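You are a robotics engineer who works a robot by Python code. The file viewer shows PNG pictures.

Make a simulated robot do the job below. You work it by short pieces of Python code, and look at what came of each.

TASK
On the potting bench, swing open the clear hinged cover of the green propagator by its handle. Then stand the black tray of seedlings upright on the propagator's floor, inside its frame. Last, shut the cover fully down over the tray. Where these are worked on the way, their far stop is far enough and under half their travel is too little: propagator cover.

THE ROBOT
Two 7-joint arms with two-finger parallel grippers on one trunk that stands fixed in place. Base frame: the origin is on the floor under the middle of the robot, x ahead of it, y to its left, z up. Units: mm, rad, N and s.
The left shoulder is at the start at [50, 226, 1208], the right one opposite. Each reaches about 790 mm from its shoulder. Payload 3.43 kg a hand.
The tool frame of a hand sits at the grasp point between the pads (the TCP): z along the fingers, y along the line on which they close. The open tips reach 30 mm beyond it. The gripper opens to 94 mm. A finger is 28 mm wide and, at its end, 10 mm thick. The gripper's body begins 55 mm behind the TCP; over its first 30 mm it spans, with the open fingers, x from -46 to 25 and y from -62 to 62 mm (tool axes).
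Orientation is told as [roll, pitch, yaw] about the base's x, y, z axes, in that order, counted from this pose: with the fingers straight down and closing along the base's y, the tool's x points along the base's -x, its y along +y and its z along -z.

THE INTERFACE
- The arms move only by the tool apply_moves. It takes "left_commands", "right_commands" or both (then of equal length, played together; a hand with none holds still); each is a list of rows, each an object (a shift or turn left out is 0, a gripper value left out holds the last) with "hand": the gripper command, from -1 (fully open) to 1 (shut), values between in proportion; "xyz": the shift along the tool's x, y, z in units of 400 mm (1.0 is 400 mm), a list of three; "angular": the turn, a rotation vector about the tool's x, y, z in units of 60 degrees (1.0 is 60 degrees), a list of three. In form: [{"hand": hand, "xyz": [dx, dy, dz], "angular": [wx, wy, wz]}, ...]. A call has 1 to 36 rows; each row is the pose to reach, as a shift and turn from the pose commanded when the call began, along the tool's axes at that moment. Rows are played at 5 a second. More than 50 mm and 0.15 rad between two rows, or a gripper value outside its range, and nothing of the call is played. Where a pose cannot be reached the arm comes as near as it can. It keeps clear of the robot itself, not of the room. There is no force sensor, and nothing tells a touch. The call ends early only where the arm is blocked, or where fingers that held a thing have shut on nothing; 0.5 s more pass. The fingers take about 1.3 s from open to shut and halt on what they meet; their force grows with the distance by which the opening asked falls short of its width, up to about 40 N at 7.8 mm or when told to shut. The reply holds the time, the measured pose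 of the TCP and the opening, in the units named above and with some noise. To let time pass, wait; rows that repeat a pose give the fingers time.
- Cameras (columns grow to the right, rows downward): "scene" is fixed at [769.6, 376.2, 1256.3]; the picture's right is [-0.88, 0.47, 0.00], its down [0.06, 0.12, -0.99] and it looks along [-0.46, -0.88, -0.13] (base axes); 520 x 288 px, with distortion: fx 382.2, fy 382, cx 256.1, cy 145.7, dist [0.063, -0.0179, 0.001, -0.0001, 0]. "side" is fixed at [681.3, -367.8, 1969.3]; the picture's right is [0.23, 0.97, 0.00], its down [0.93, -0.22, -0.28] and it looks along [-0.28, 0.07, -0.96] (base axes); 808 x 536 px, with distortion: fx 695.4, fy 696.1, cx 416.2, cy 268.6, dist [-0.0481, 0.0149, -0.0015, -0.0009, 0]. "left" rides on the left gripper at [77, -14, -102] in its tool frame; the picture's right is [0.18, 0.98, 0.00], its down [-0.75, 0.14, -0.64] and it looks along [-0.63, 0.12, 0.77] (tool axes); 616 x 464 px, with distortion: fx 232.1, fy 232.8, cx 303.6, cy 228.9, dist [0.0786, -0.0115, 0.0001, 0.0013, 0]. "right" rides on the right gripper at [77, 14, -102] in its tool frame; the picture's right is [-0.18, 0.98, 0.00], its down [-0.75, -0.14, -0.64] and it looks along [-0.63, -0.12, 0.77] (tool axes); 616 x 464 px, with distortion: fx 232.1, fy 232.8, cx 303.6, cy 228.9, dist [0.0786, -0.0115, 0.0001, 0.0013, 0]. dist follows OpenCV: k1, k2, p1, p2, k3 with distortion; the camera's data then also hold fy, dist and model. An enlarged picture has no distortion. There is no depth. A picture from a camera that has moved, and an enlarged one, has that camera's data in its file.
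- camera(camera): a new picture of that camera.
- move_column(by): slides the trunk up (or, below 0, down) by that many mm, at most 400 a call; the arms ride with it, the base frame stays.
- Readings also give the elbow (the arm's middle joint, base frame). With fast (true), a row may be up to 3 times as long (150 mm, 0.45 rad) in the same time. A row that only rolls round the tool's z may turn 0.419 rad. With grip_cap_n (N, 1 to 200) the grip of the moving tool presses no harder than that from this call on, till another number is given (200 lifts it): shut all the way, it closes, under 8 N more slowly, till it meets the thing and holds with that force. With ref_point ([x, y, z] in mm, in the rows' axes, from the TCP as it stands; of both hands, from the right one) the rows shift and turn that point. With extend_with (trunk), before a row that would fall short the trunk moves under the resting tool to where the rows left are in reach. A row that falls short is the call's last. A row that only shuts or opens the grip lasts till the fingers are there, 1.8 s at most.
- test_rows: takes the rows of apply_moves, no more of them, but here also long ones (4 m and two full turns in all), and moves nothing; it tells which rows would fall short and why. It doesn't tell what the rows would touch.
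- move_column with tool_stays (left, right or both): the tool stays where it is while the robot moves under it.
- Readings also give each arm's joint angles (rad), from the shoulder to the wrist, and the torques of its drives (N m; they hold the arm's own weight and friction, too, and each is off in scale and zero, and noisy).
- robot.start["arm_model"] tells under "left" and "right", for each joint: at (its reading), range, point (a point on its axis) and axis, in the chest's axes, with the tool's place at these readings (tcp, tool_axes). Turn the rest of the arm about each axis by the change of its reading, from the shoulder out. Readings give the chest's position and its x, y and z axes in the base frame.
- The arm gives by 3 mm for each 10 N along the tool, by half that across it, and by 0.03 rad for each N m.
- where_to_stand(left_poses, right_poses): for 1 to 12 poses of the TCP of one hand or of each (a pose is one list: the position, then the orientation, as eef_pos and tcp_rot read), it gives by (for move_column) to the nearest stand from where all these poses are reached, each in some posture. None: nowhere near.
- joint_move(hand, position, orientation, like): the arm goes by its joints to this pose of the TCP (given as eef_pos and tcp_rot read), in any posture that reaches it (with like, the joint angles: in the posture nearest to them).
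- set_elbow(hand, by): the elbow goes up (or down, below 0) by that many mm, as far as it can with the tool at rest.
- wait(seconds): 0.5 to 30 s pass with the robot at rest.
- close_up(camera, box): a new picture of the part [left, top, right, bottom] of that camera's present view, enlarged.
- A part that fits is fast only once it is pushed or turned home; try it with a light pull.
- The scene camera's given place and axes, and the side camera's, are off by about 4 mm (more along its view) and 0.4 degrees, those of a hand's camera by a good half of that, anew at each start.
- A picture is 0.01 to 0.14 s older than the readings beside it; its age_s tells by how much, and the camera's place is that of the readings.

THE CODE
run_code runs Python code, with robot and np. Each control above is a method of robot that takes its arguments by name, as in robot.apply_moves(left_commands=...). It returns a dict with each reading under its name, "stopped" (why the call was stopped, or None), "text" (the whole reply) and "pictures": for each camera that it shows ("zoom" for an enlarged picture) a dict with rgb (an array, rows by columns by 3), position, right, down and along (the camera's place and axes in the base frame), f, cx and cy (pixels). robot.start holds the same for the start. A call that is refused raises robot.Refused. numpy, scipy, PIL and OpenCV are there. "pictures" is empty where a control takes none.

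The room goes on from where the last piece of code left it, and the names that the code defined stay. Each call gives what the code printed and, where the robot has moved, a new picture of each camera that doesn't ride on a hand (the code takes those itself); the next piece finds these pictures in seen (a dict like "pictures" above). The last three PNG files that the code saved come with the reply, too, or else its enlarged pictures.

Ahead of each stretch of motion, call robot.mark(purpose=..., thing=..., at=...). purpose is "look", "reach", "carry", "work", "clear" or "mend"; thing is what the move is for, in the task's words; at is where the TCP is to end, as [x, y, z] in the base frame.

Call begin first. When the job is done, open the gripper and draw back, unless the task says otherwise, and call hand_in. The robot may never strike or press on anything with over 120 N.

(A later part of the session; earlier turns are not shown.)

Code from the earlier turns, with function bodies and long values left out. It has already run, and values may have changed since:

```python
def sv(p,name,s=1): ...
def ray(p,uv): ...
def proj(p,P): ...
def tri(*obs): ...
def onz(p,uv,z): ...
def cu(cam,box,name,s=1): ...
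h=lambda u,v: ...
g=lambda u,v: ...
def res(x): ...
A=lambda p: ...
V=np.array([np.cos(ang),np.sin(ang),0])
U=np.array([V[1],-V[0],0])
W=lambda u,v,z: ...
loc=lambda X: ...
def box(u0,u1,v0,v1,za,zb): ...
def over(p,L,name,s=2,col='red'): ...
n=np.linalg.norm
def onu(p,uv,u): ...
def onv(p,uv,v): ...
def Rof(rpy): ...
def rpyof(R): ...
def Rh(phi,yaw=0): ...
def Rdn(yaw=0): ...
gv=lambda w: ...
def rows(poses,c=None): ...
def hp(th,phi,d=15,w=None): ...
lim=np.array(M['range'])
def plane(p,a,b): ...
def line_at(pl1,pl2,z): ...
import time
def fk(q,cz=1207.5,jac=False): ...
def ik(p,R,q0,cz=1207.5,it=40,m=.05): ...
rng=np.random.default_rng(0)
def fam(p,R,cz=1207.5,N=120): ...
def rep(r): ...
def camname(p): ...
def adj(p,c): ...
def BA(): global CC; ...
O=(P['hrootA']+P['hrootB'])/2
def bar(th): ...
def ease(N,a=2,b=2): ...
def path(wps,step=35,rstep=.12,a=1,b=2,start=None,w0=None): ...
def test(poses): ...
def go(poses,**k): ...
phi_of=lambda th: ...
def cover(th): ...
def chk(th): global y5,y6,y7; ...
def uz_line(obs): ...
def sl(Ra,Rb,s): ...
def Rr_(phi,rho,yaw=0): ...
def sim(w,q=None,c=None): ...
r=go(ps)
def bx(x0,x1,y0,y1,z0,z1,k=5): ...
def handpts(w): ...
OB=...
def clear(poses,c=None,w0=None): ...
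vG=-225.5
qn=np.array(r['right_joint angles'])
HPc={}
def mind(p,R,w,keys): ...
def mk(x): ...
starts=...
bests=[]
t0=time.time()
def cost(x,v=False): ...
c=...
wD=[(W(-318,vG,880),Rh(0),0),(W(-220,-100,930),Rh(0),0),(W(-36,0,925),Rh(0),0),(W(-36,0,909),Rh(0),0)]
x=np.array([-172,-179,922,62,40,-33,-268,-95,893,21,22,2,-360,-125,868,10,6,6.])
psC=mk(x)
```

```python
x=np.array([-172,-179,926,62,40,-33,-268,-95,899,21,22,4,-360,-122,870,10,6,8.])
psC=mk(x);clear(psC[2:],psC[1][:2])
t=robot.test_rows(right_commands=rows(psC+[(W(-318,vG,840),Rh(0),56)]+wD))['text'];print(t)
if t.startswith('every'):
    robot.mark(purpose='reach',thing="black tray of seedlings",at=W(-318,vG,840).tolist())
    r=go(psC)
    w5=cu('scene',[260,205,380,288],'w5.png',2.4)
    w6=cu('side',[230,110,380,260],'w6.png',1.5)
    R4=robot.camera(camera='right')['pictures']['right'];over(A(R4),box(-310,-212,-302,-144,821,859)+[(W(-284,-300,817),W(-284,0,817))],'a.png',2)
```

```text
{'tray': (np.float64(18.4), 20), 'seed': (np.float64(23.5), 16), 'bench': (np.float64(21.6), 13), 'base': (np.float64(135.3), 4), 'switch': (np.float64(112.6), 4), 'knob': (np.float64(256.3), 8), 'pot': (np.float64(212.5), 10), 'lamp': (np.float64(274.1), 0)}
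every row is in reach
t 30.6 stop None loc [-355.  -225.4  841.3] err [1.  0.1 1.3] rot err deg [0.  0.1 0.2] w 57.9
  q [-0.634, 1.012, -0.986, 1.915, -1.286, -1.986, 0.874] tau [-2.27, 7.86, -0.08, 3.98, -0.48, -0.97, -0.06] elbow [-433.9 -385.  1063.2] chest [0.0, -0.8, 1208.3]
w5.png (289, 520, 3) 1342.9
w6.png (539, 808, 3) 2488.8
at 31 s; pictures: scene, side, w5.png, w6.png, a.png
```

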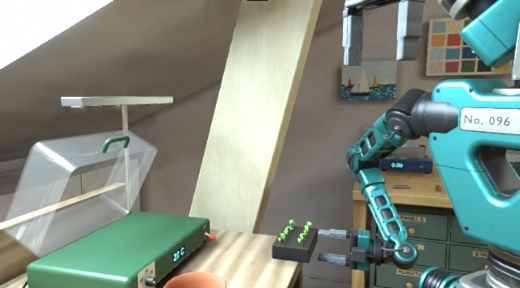

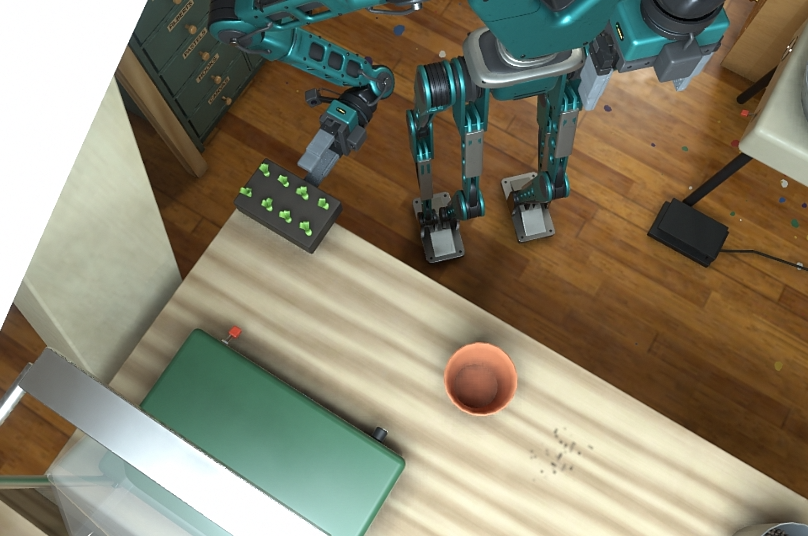

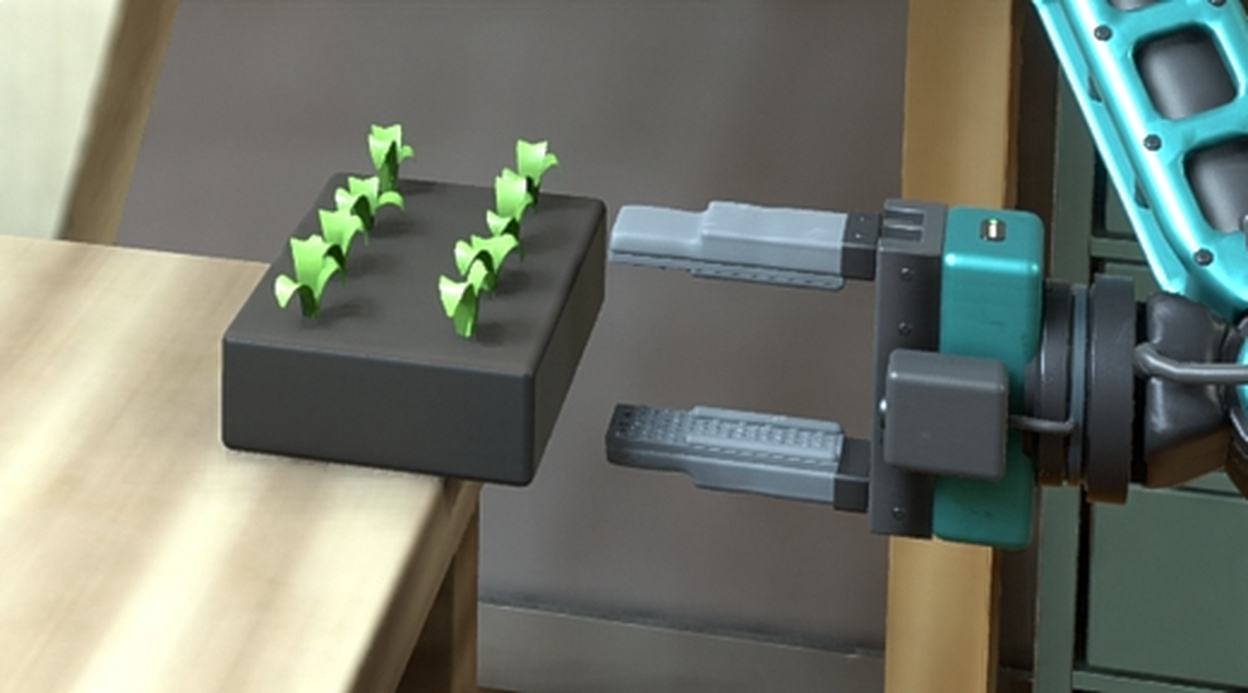

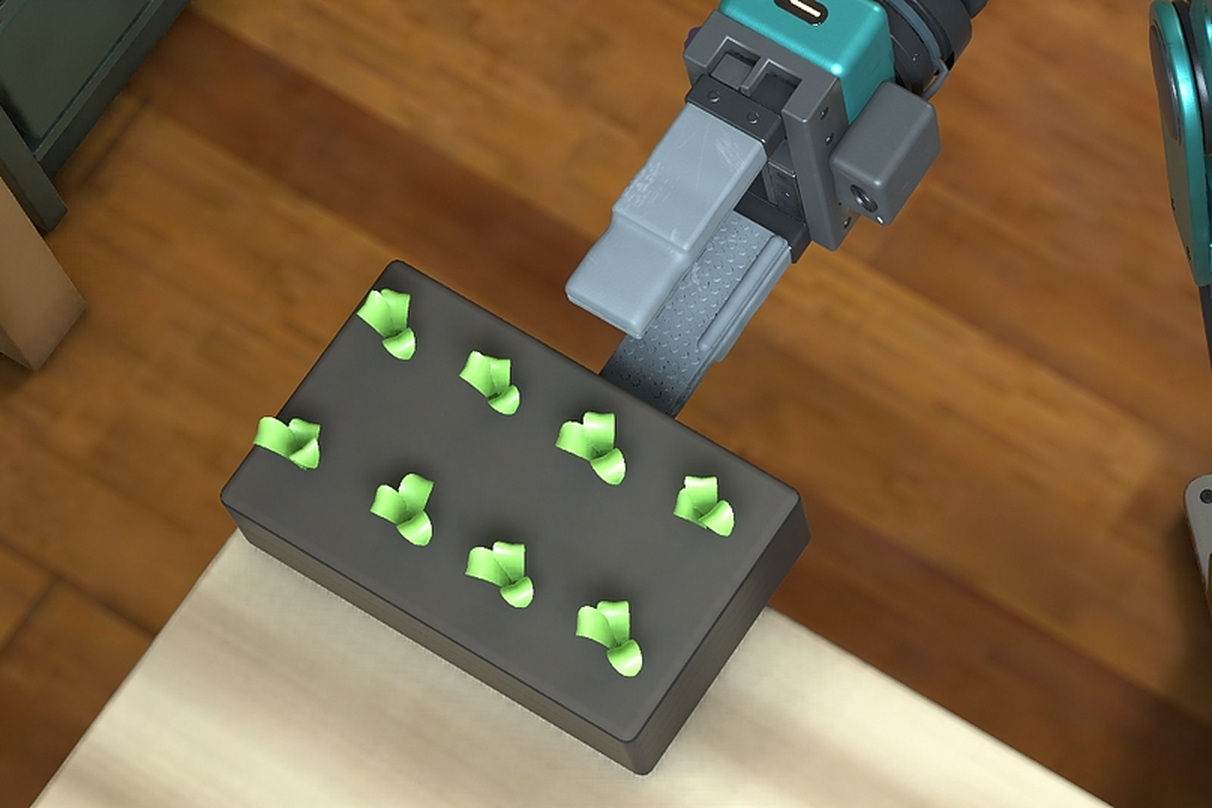

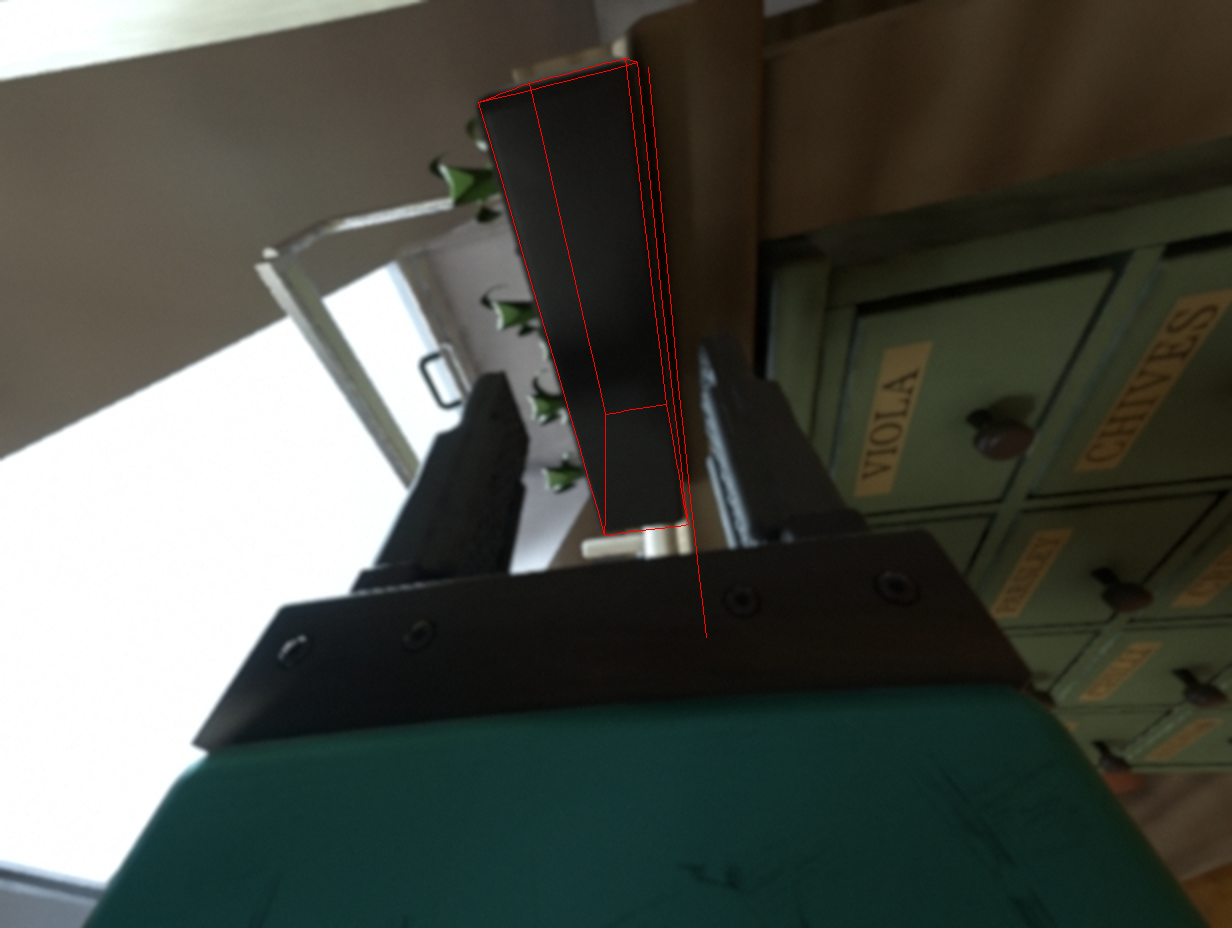

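```python
vG=-226
ps=path([(W(-318.5,vG,839.5),Rh(0),52)],step=14,a=1,b=2,w0=58)
ps.append((ps[-1][0],ps[-1][1],0))
r=go(ps,grip_cap_n=35)
w5=cu('scene',[260,205,380,288],'w5.png',2.4)
w6=cu('side',[230,110,380,260],'w6.png',1.5)
R5=robot.camera(camera='right')['pictures']['right'];over(A(R5),box(-310,-212,-302,-144,821,859),'a.png',2)
rG=r
```

```text
t 32.8 stop None loc [-317.1 -225.3  839.1] err [ 1.4  0.7 -0.4] rot err deg [0.3 0.2 0.2] w 39.6
  q [-0.731, 1.016, -0.763, 1.906, -1.276, -1.84, 0.876] tau [-2.35, 7.06, 0.04, 2.98, -0.39, -0.33, -0.05] elbow [-432.3 -396.6 1072.1] chest [0.2, -0.2, 1207.5]
w5.png (289, 520, 3) 1342.9
w6.png (539, 808, 3) 2488.8
at 33 s; pictures: scene, side, w5.png, w6.png, a.png
```

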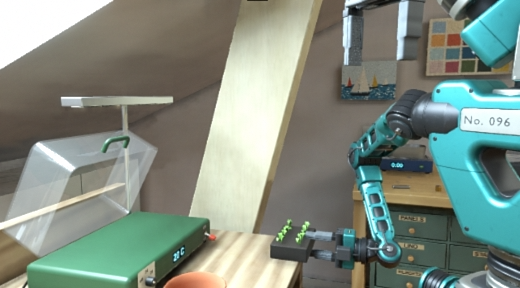

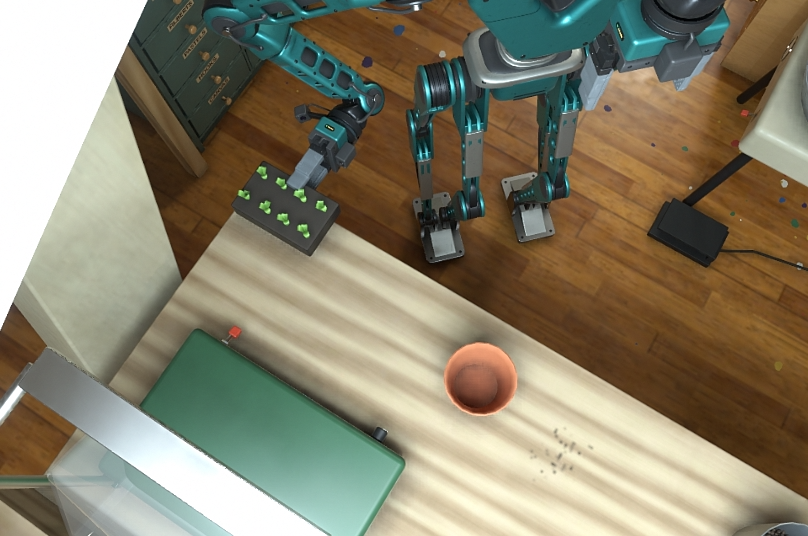

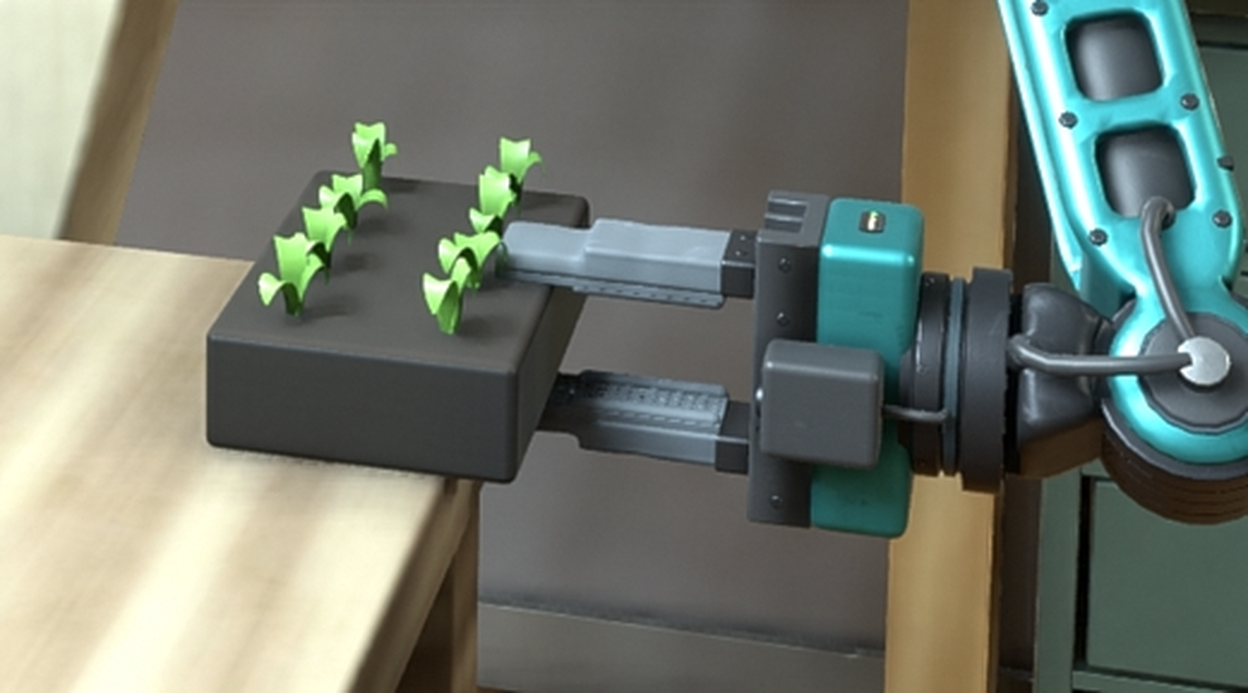

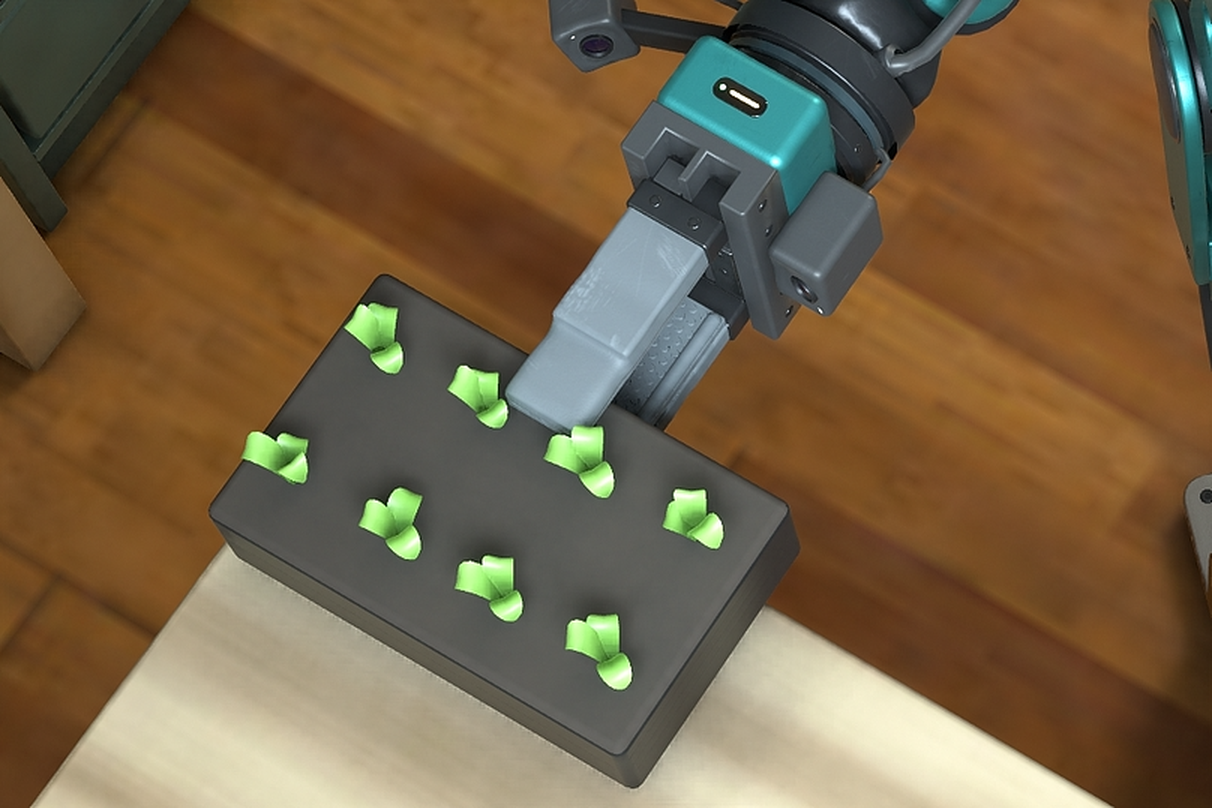

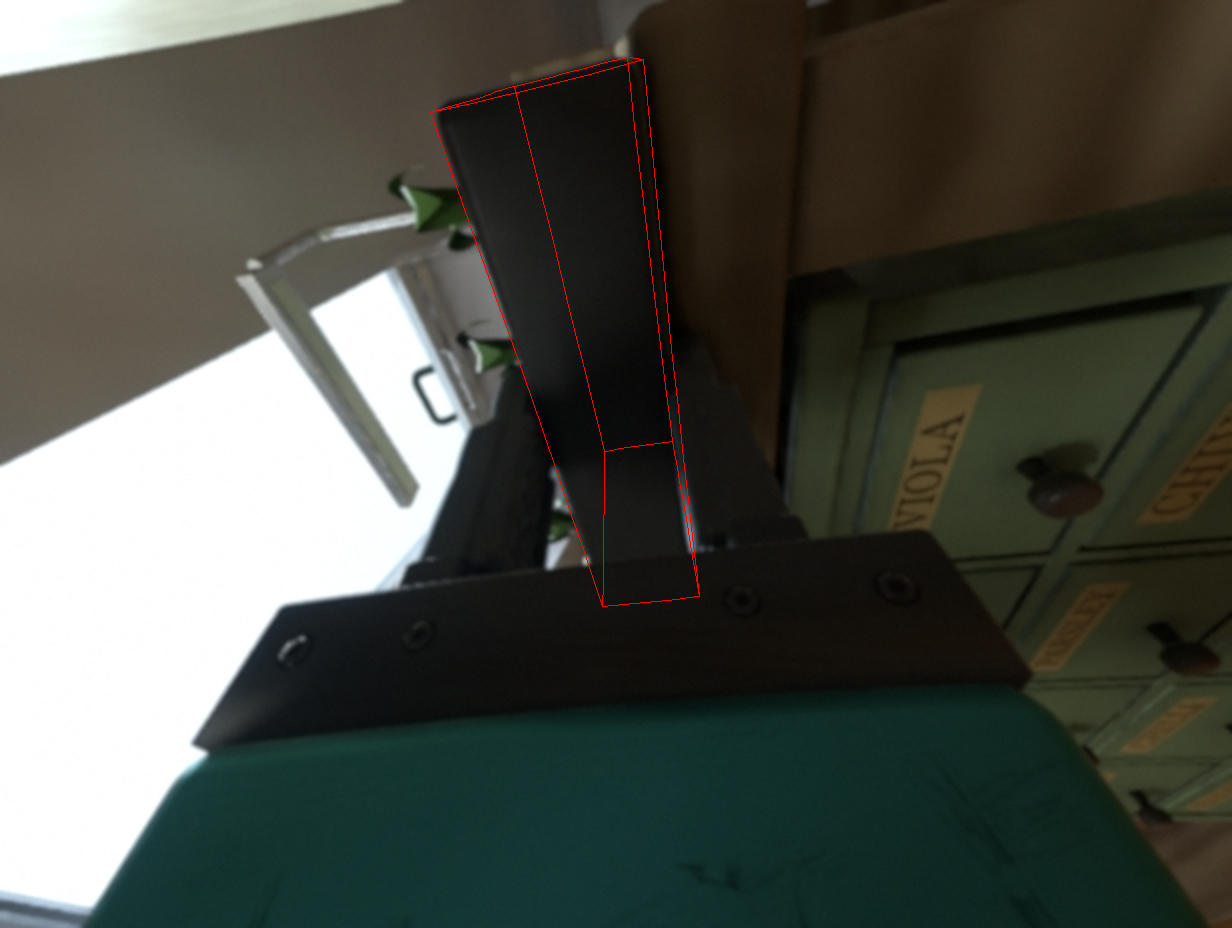

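```python
robot.mark(purpose='carry',thing="black tray of seedlings",at=W(-38,0,910).tolist())
ps=path([(W(-318,vG,853),Rh(0),0),(W(-308,vG+8,868),Rh(0),0)],step=9,a=2,b=1,w0=0)
r=go(ps)
w5=cu('scene',[260,205,380,288],'w5.png',2.4)
def trayL(r):
    p=np.array(r['right_eef_pos']);R=Rof(r['right_tcp_rot']);pg=np.array(rG['right_eef_pos']);Rg=Rof(rG['right_tcp_rot'])
    f=lambda X:p+R@Rg.T@(X-pg)
    return [(f(a),f(b)) for a,b in box(-304.5,-206.5,-302.5,-144.5,820.5,859.5)]
over(A(w5),trayL(r),'w5.png',2.4)
R6=robot.camera(camera='right')['pictures']['right'];over(A(R6),trayL(r),'a.png',2)
```

```text
t 34.3 stop None loc [-308.2 -217.6  868.6] err [-0.2  0.4  0.6] rot err deg [-0.3  0.   0.1] w 39.6
  q [-0.813, 1.07, -0.658, 2.03, -1.262, -1.829, 0.813] tau [-2.31, 8.61, 0.92, 3.97, -1.23, -1.33, -0.04] elbow [-429.5 -400.7 1088.1] chest [0.5, -0.7, 1207.7]
w5.png (289, 520, 3) 1342.9
at 34 s; pictures: scene, side, w5.png, a.png
```

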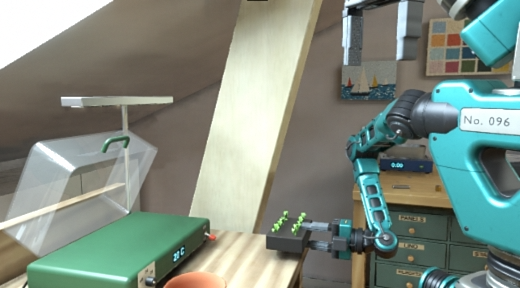

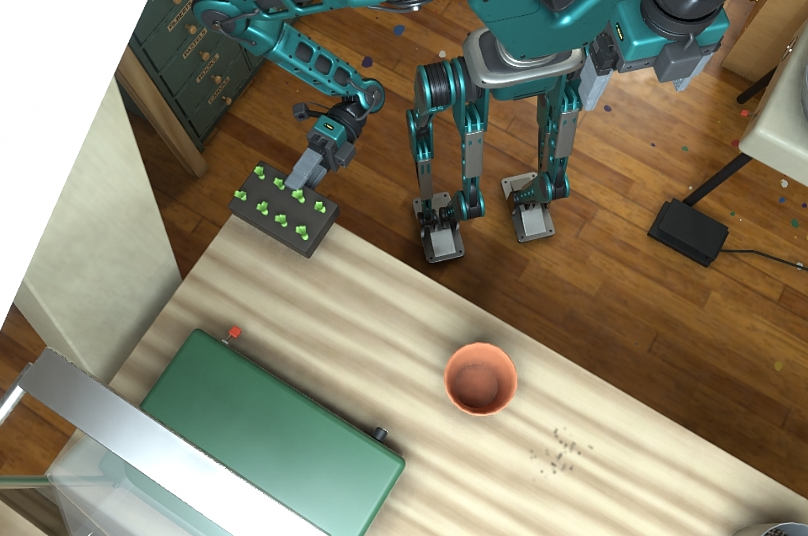

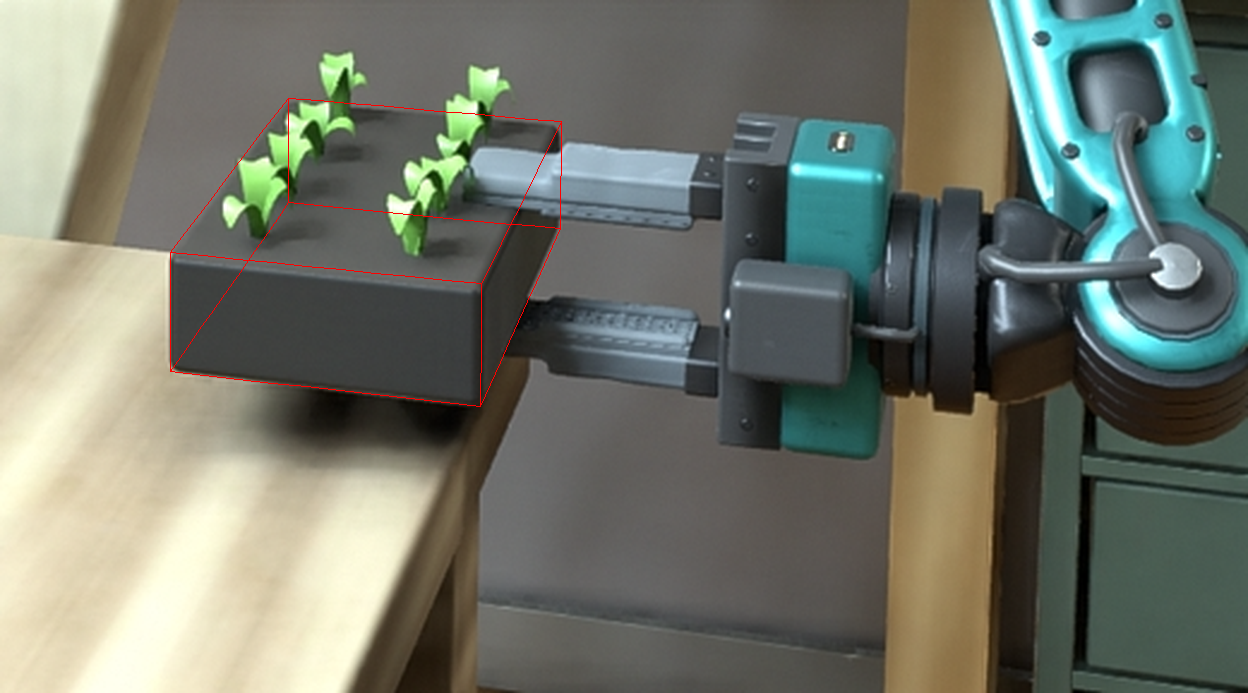

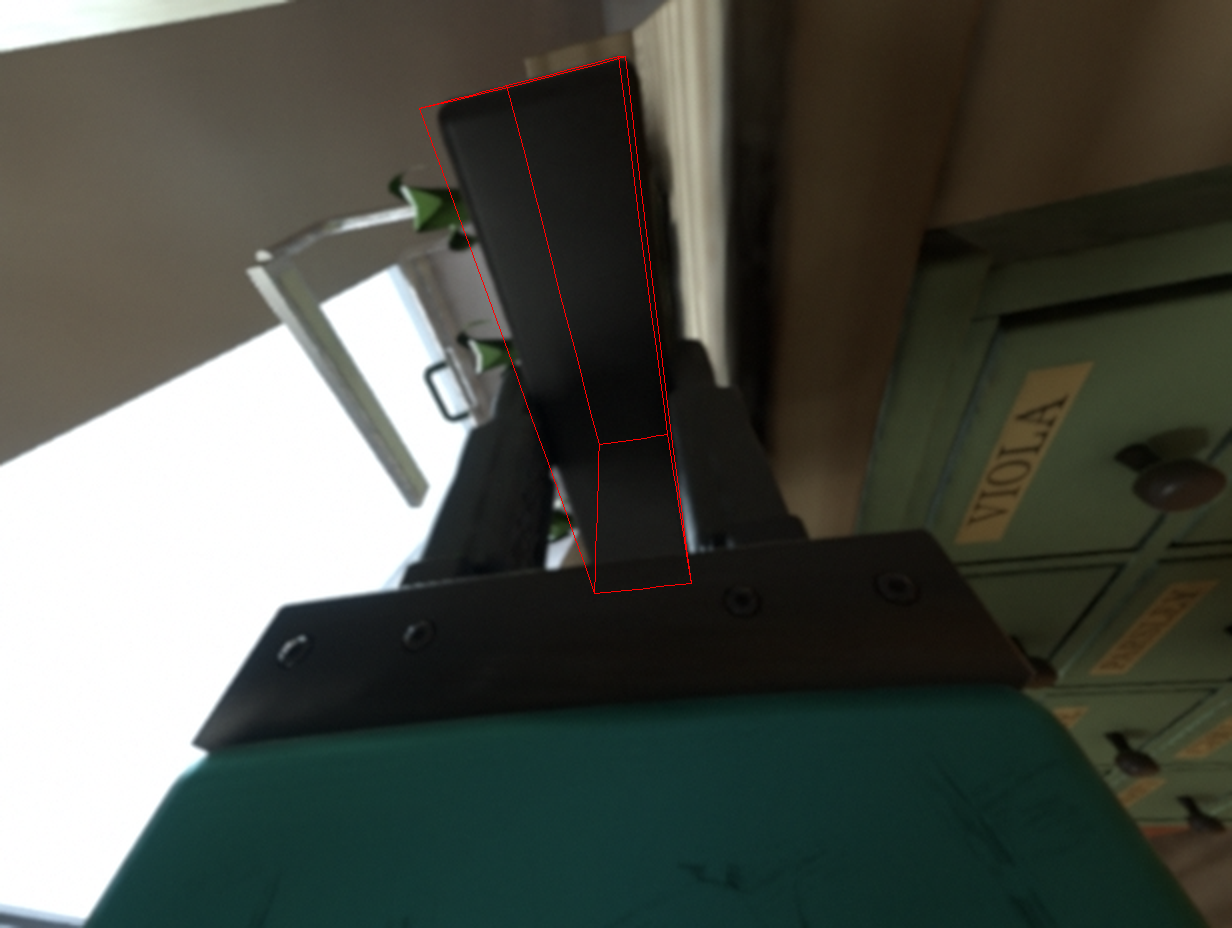

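```python
ps=path([(W(-255,-150,915),Rh(0),0),(W(-150,-45,934),Rh(0),0),(W(-58,-4,928),Rh(0),0),(W(-41,-2,912),Rh(0),0)],step=26,a=2,b=4,w0=0)
OB.pop('tray');OB.pop('seed');clear([(p,R,40) for p,R,_ in ps]);test(ps)
r=go(ps)
w5=cu('scene',[110,195,250,288],'w5.png',2.4);over(A(w5),trayL(r),'w5o.png',2.4)
w6=cu('side',[200,320,420,480],'w6.png',1.5)
R7=robot.camera(camera='right')['pictures']['right'];over(A(R7),[(W(5,-200,890),W(5,170,890)),(W(-4,-49.5,872),W(-4,9,872))],'a.png',2)
sv(w5,'w5.png',2.4)
```

```text
{'bench': (np.float64(20.0), 0), 'base': (np.float64(6.0), 17), 'switch': (np.float64(106.9), 17), 'knob': (np.float64(93.4), 17), 'pot': (np.float64(106.0), 17), 'lamp': (np.float64(294.4), 15)}
18 every row is in reach
t 38.5 stop None loc [-40.   -1.8 910.8] err [ 1.   0.2 -1.2] rot err deg [-0.3  0.   0.2] w 39.6
  q [0.166, 0.805, -0.56, 1.571, -0.876, -1.187, 0.262] tau [9.77, 12.63, 4.1, 5.56, -1.52, -0.58, -0.12] elbow [-352.8 -256.1  996. ] chest [0.5, 0.0, 1207.9]
w5.png (289, 520, 3) 1196.6
w6.png (539, 808, 3) 2313.7
at 38 s; pictures: scene, side, w6.png, a.png, w5.png
```

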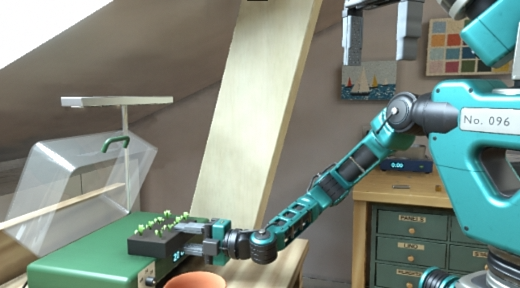

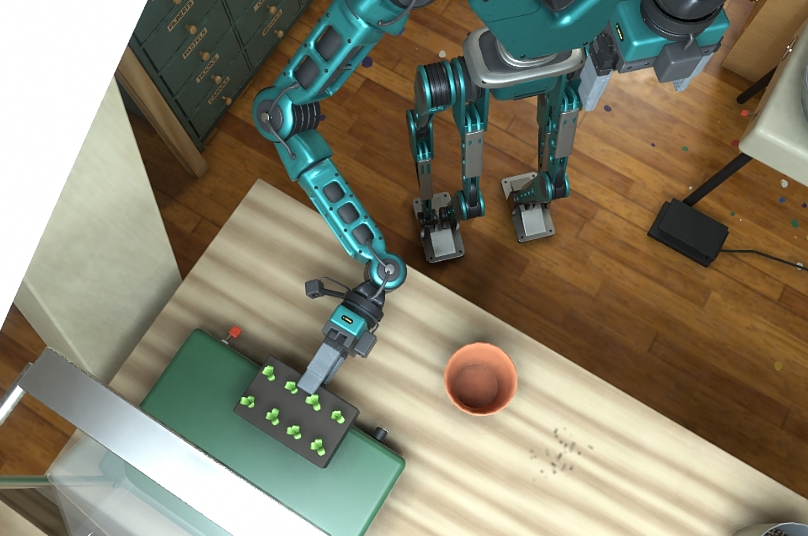

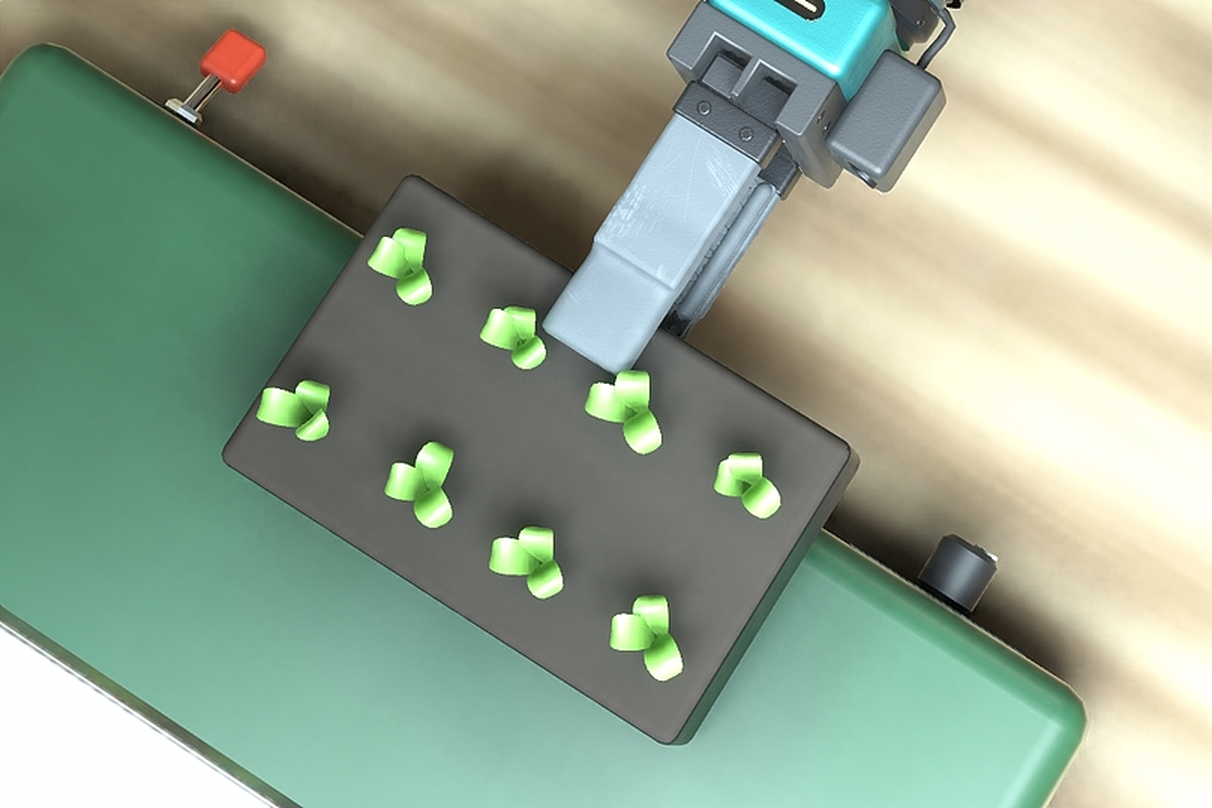

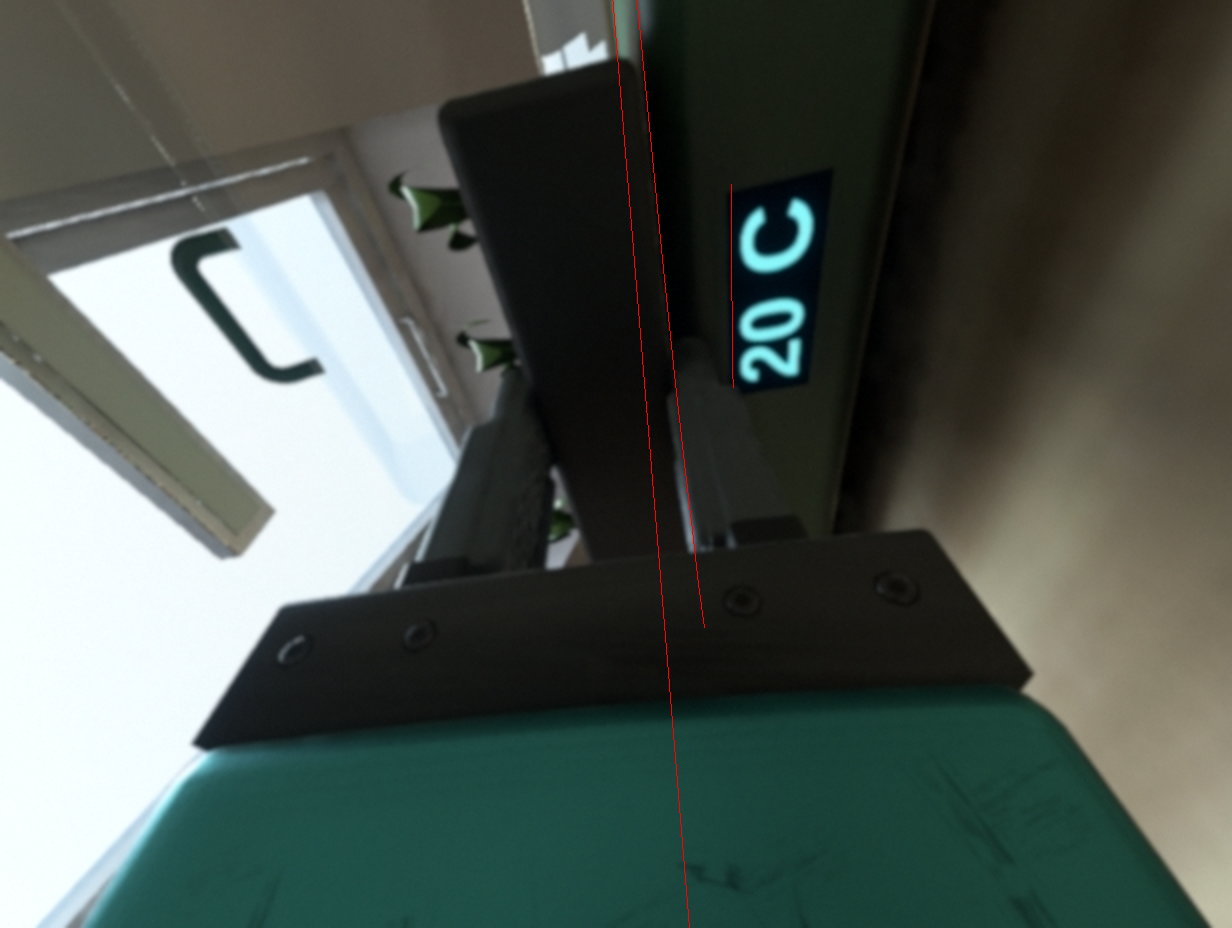

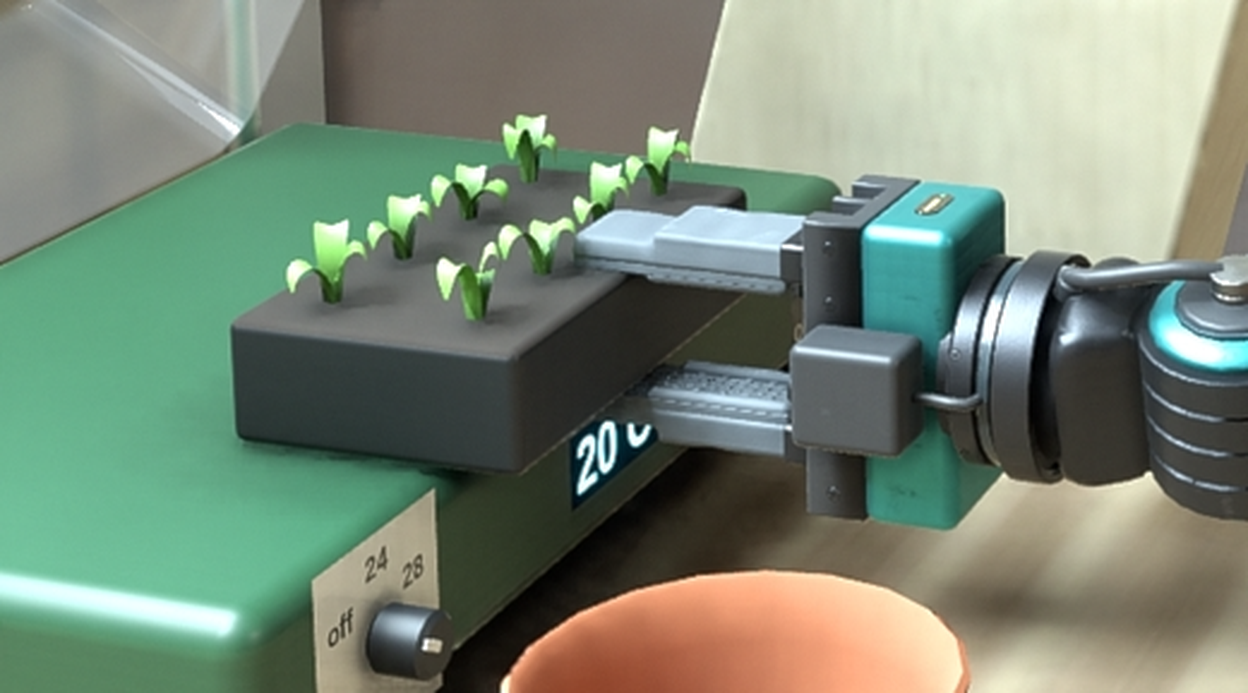

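```python
R_=Rh(0)
r=go([(W(-41,-2,910),R_,0),(W(-41,-2,910),R_,54)])
robot.mark(purpose='clear',thing="black tray of seedlings",at=W(-72,-1,911).tolist())
r=go([(W(-50,-2,910),R_,54),(W(-64,-2,910),R_,54),(W(-72,-1,911),R_,54)])
w5=cu('scene',[110,195,250,288],'w5.png',2.4)
w6=cu('side',[200,320,420,480],'w6.png',1.5)
```

```text
t 39.1 stop None loc [-39.9  -1.9 910.4] err [1.1 0.1 0.4] rot err deg [-0.1  0.   0.3] w 53.9
  q [0.166, 0.805, -0.56, 1.567, -0.88, -1.185, 0.264] tau [8.77, 9.98, 2.92, 4.24, -1.05, -0.26, -0.02] elbow [-352.8 -256.1  996. ] chest [0.3, 0.2, 1208.0]
t 40.2 stop None loc [-72.   -0.2 910.9] err [ 0.   0.8 -0.1] rot err deg [-0.2  0.1  0.1] w 53.9
  q [0.101, 0.803, -0.562, 1.67, -0.897, -1.264, 0.241] tau [7.87, 10.44, 2.94, 4.54, -1.01, -0.2, -0.03] elbow [-365.8 -265.2  989.5] chest [0.3, 0.2, 1207.9]
w5.png (289, 520, 3) 1196.6
w6.png (539, 808, 3) 2313.7
at 40 s; pictures: scene, side, w5.png, w6.png
```

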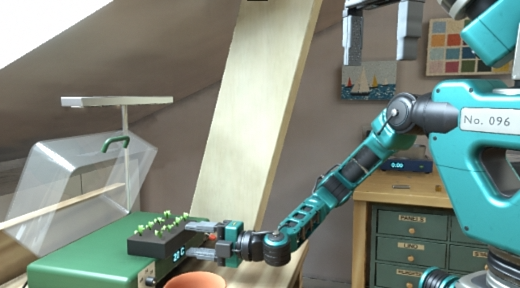

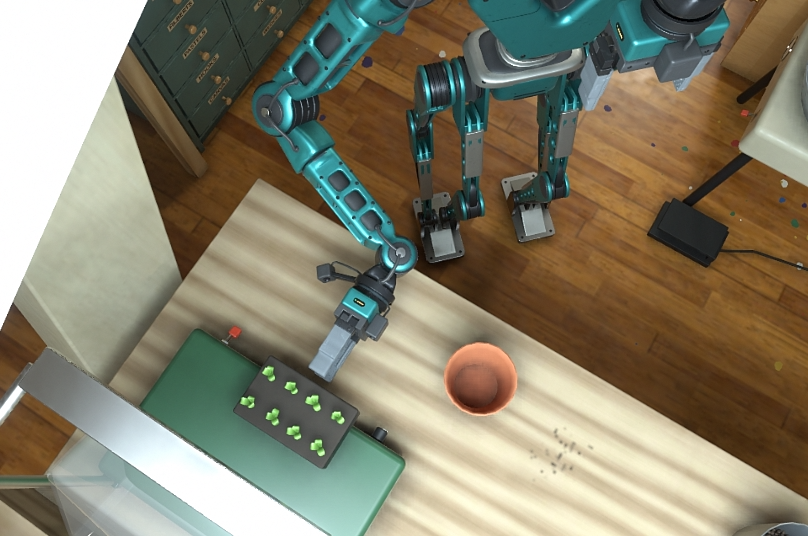

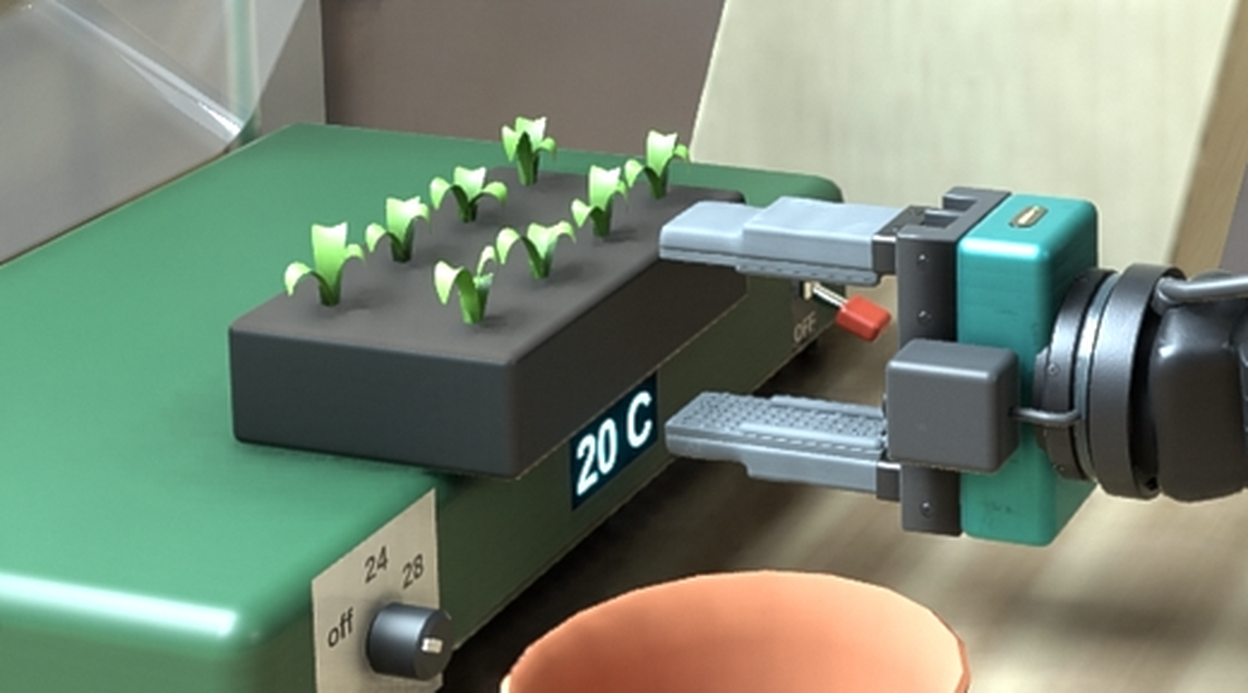

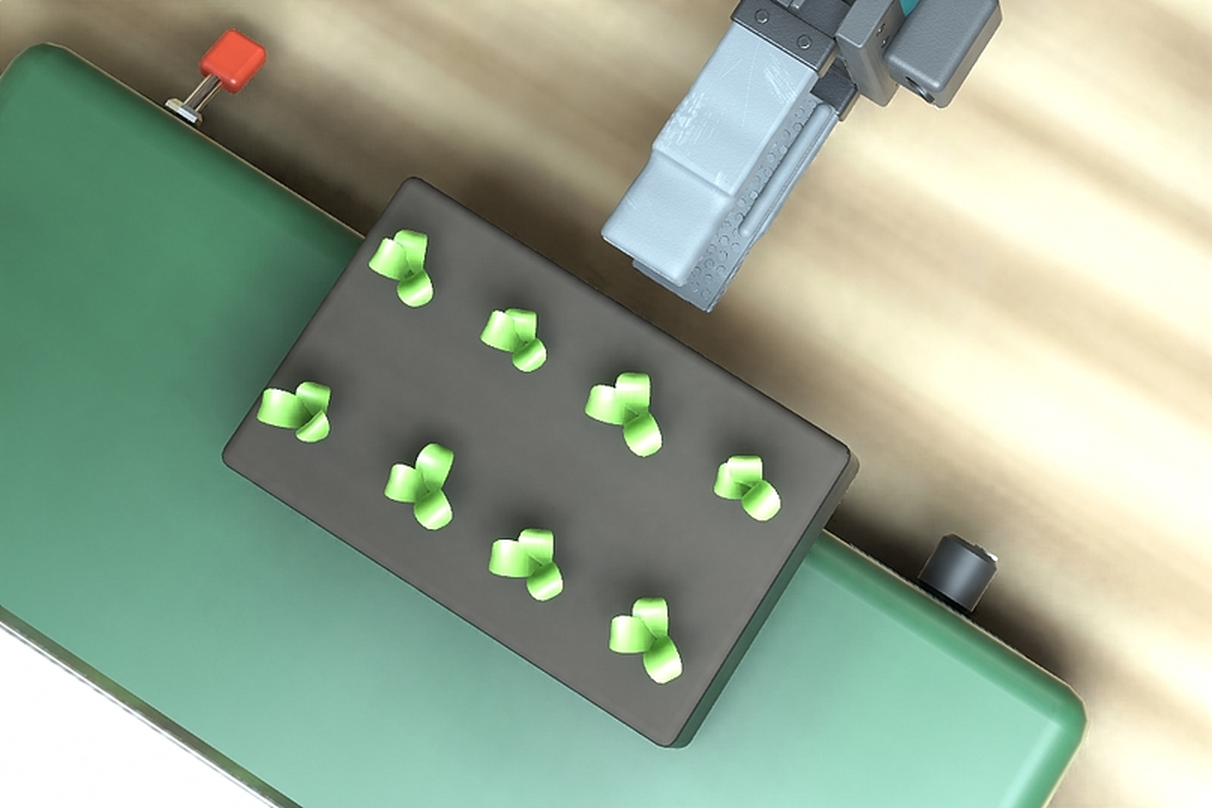

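```python
print([loc(onz(A(w6),g(*uv),928)) for uv in[(411,174),(851,446),(669,750),(219,460)]])
robot.mark(purpose='work',thing="black tray of seedlings",at=W(35,0,913).tolist())
ps=[(W(-71,-.5,912),R_,3),(W(-69,0,912.5),R_,3),(W(-66,0,913),R_,3),(W(-62,0,913),R_,3),(W(-57,0,913),R_,3)]
ps+=[(W(-57+92*s,0,913),R_,3) for s in ease(10,1,2)]
clear(ps);test(ps)
r=go(ps)
w5=cu('scene',[60,190,220,288],'w5.png',2.4)
w6=cu('side',[130,320,420,536],'w6.png',1.5);over(A(w6),box(0,240,-162,162,890,890),'w6.png',1.5)
R8=robot.camera(camera='right')['pictures']['right'];over(A(R8),cover(63.3)[-3:],'a.png',2)
```

```text
[array([-27.6, -78.3, 928. ]), array([-28.8,  78.6, 928. ]), array([ 70.9,  80.5, 928. ]), array([ 71.5, -78.2, 928. ])]
{'bench': (np.float64(39.0), 0), 'base': (np.float64(6.5), 9), 'switch': (np.float64(62.8), 14), 'knob': (np.float64(63.0), 14), 'pot': (np.float64(104.0), 7), 'lamp': (np.float64(283.6), 14)}
15 every row is in reach
t 43.6 stop None loc [ 35.3   0.6 913.5] err [0.3 0.6 0.5] rot err deg [-0.  -0.1  0.1] w 2.5
  q [0.351, 0.757, -0.555, 1.264, -0.894, -0.97, 0.311] tau [11.42, 10.78, 3.2, 4.23, -0.79, -0.31, -0.12] elbow [-332.1 -219.8 1001.1] chest [0.2, 0.3, 1207.9]
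w5.png (289, 520, 3) 1133.5
w6.png (539, 808, 3) 1702.4
at 44 s; pictures: scene, side, w5.png, w6.png, a.png
```

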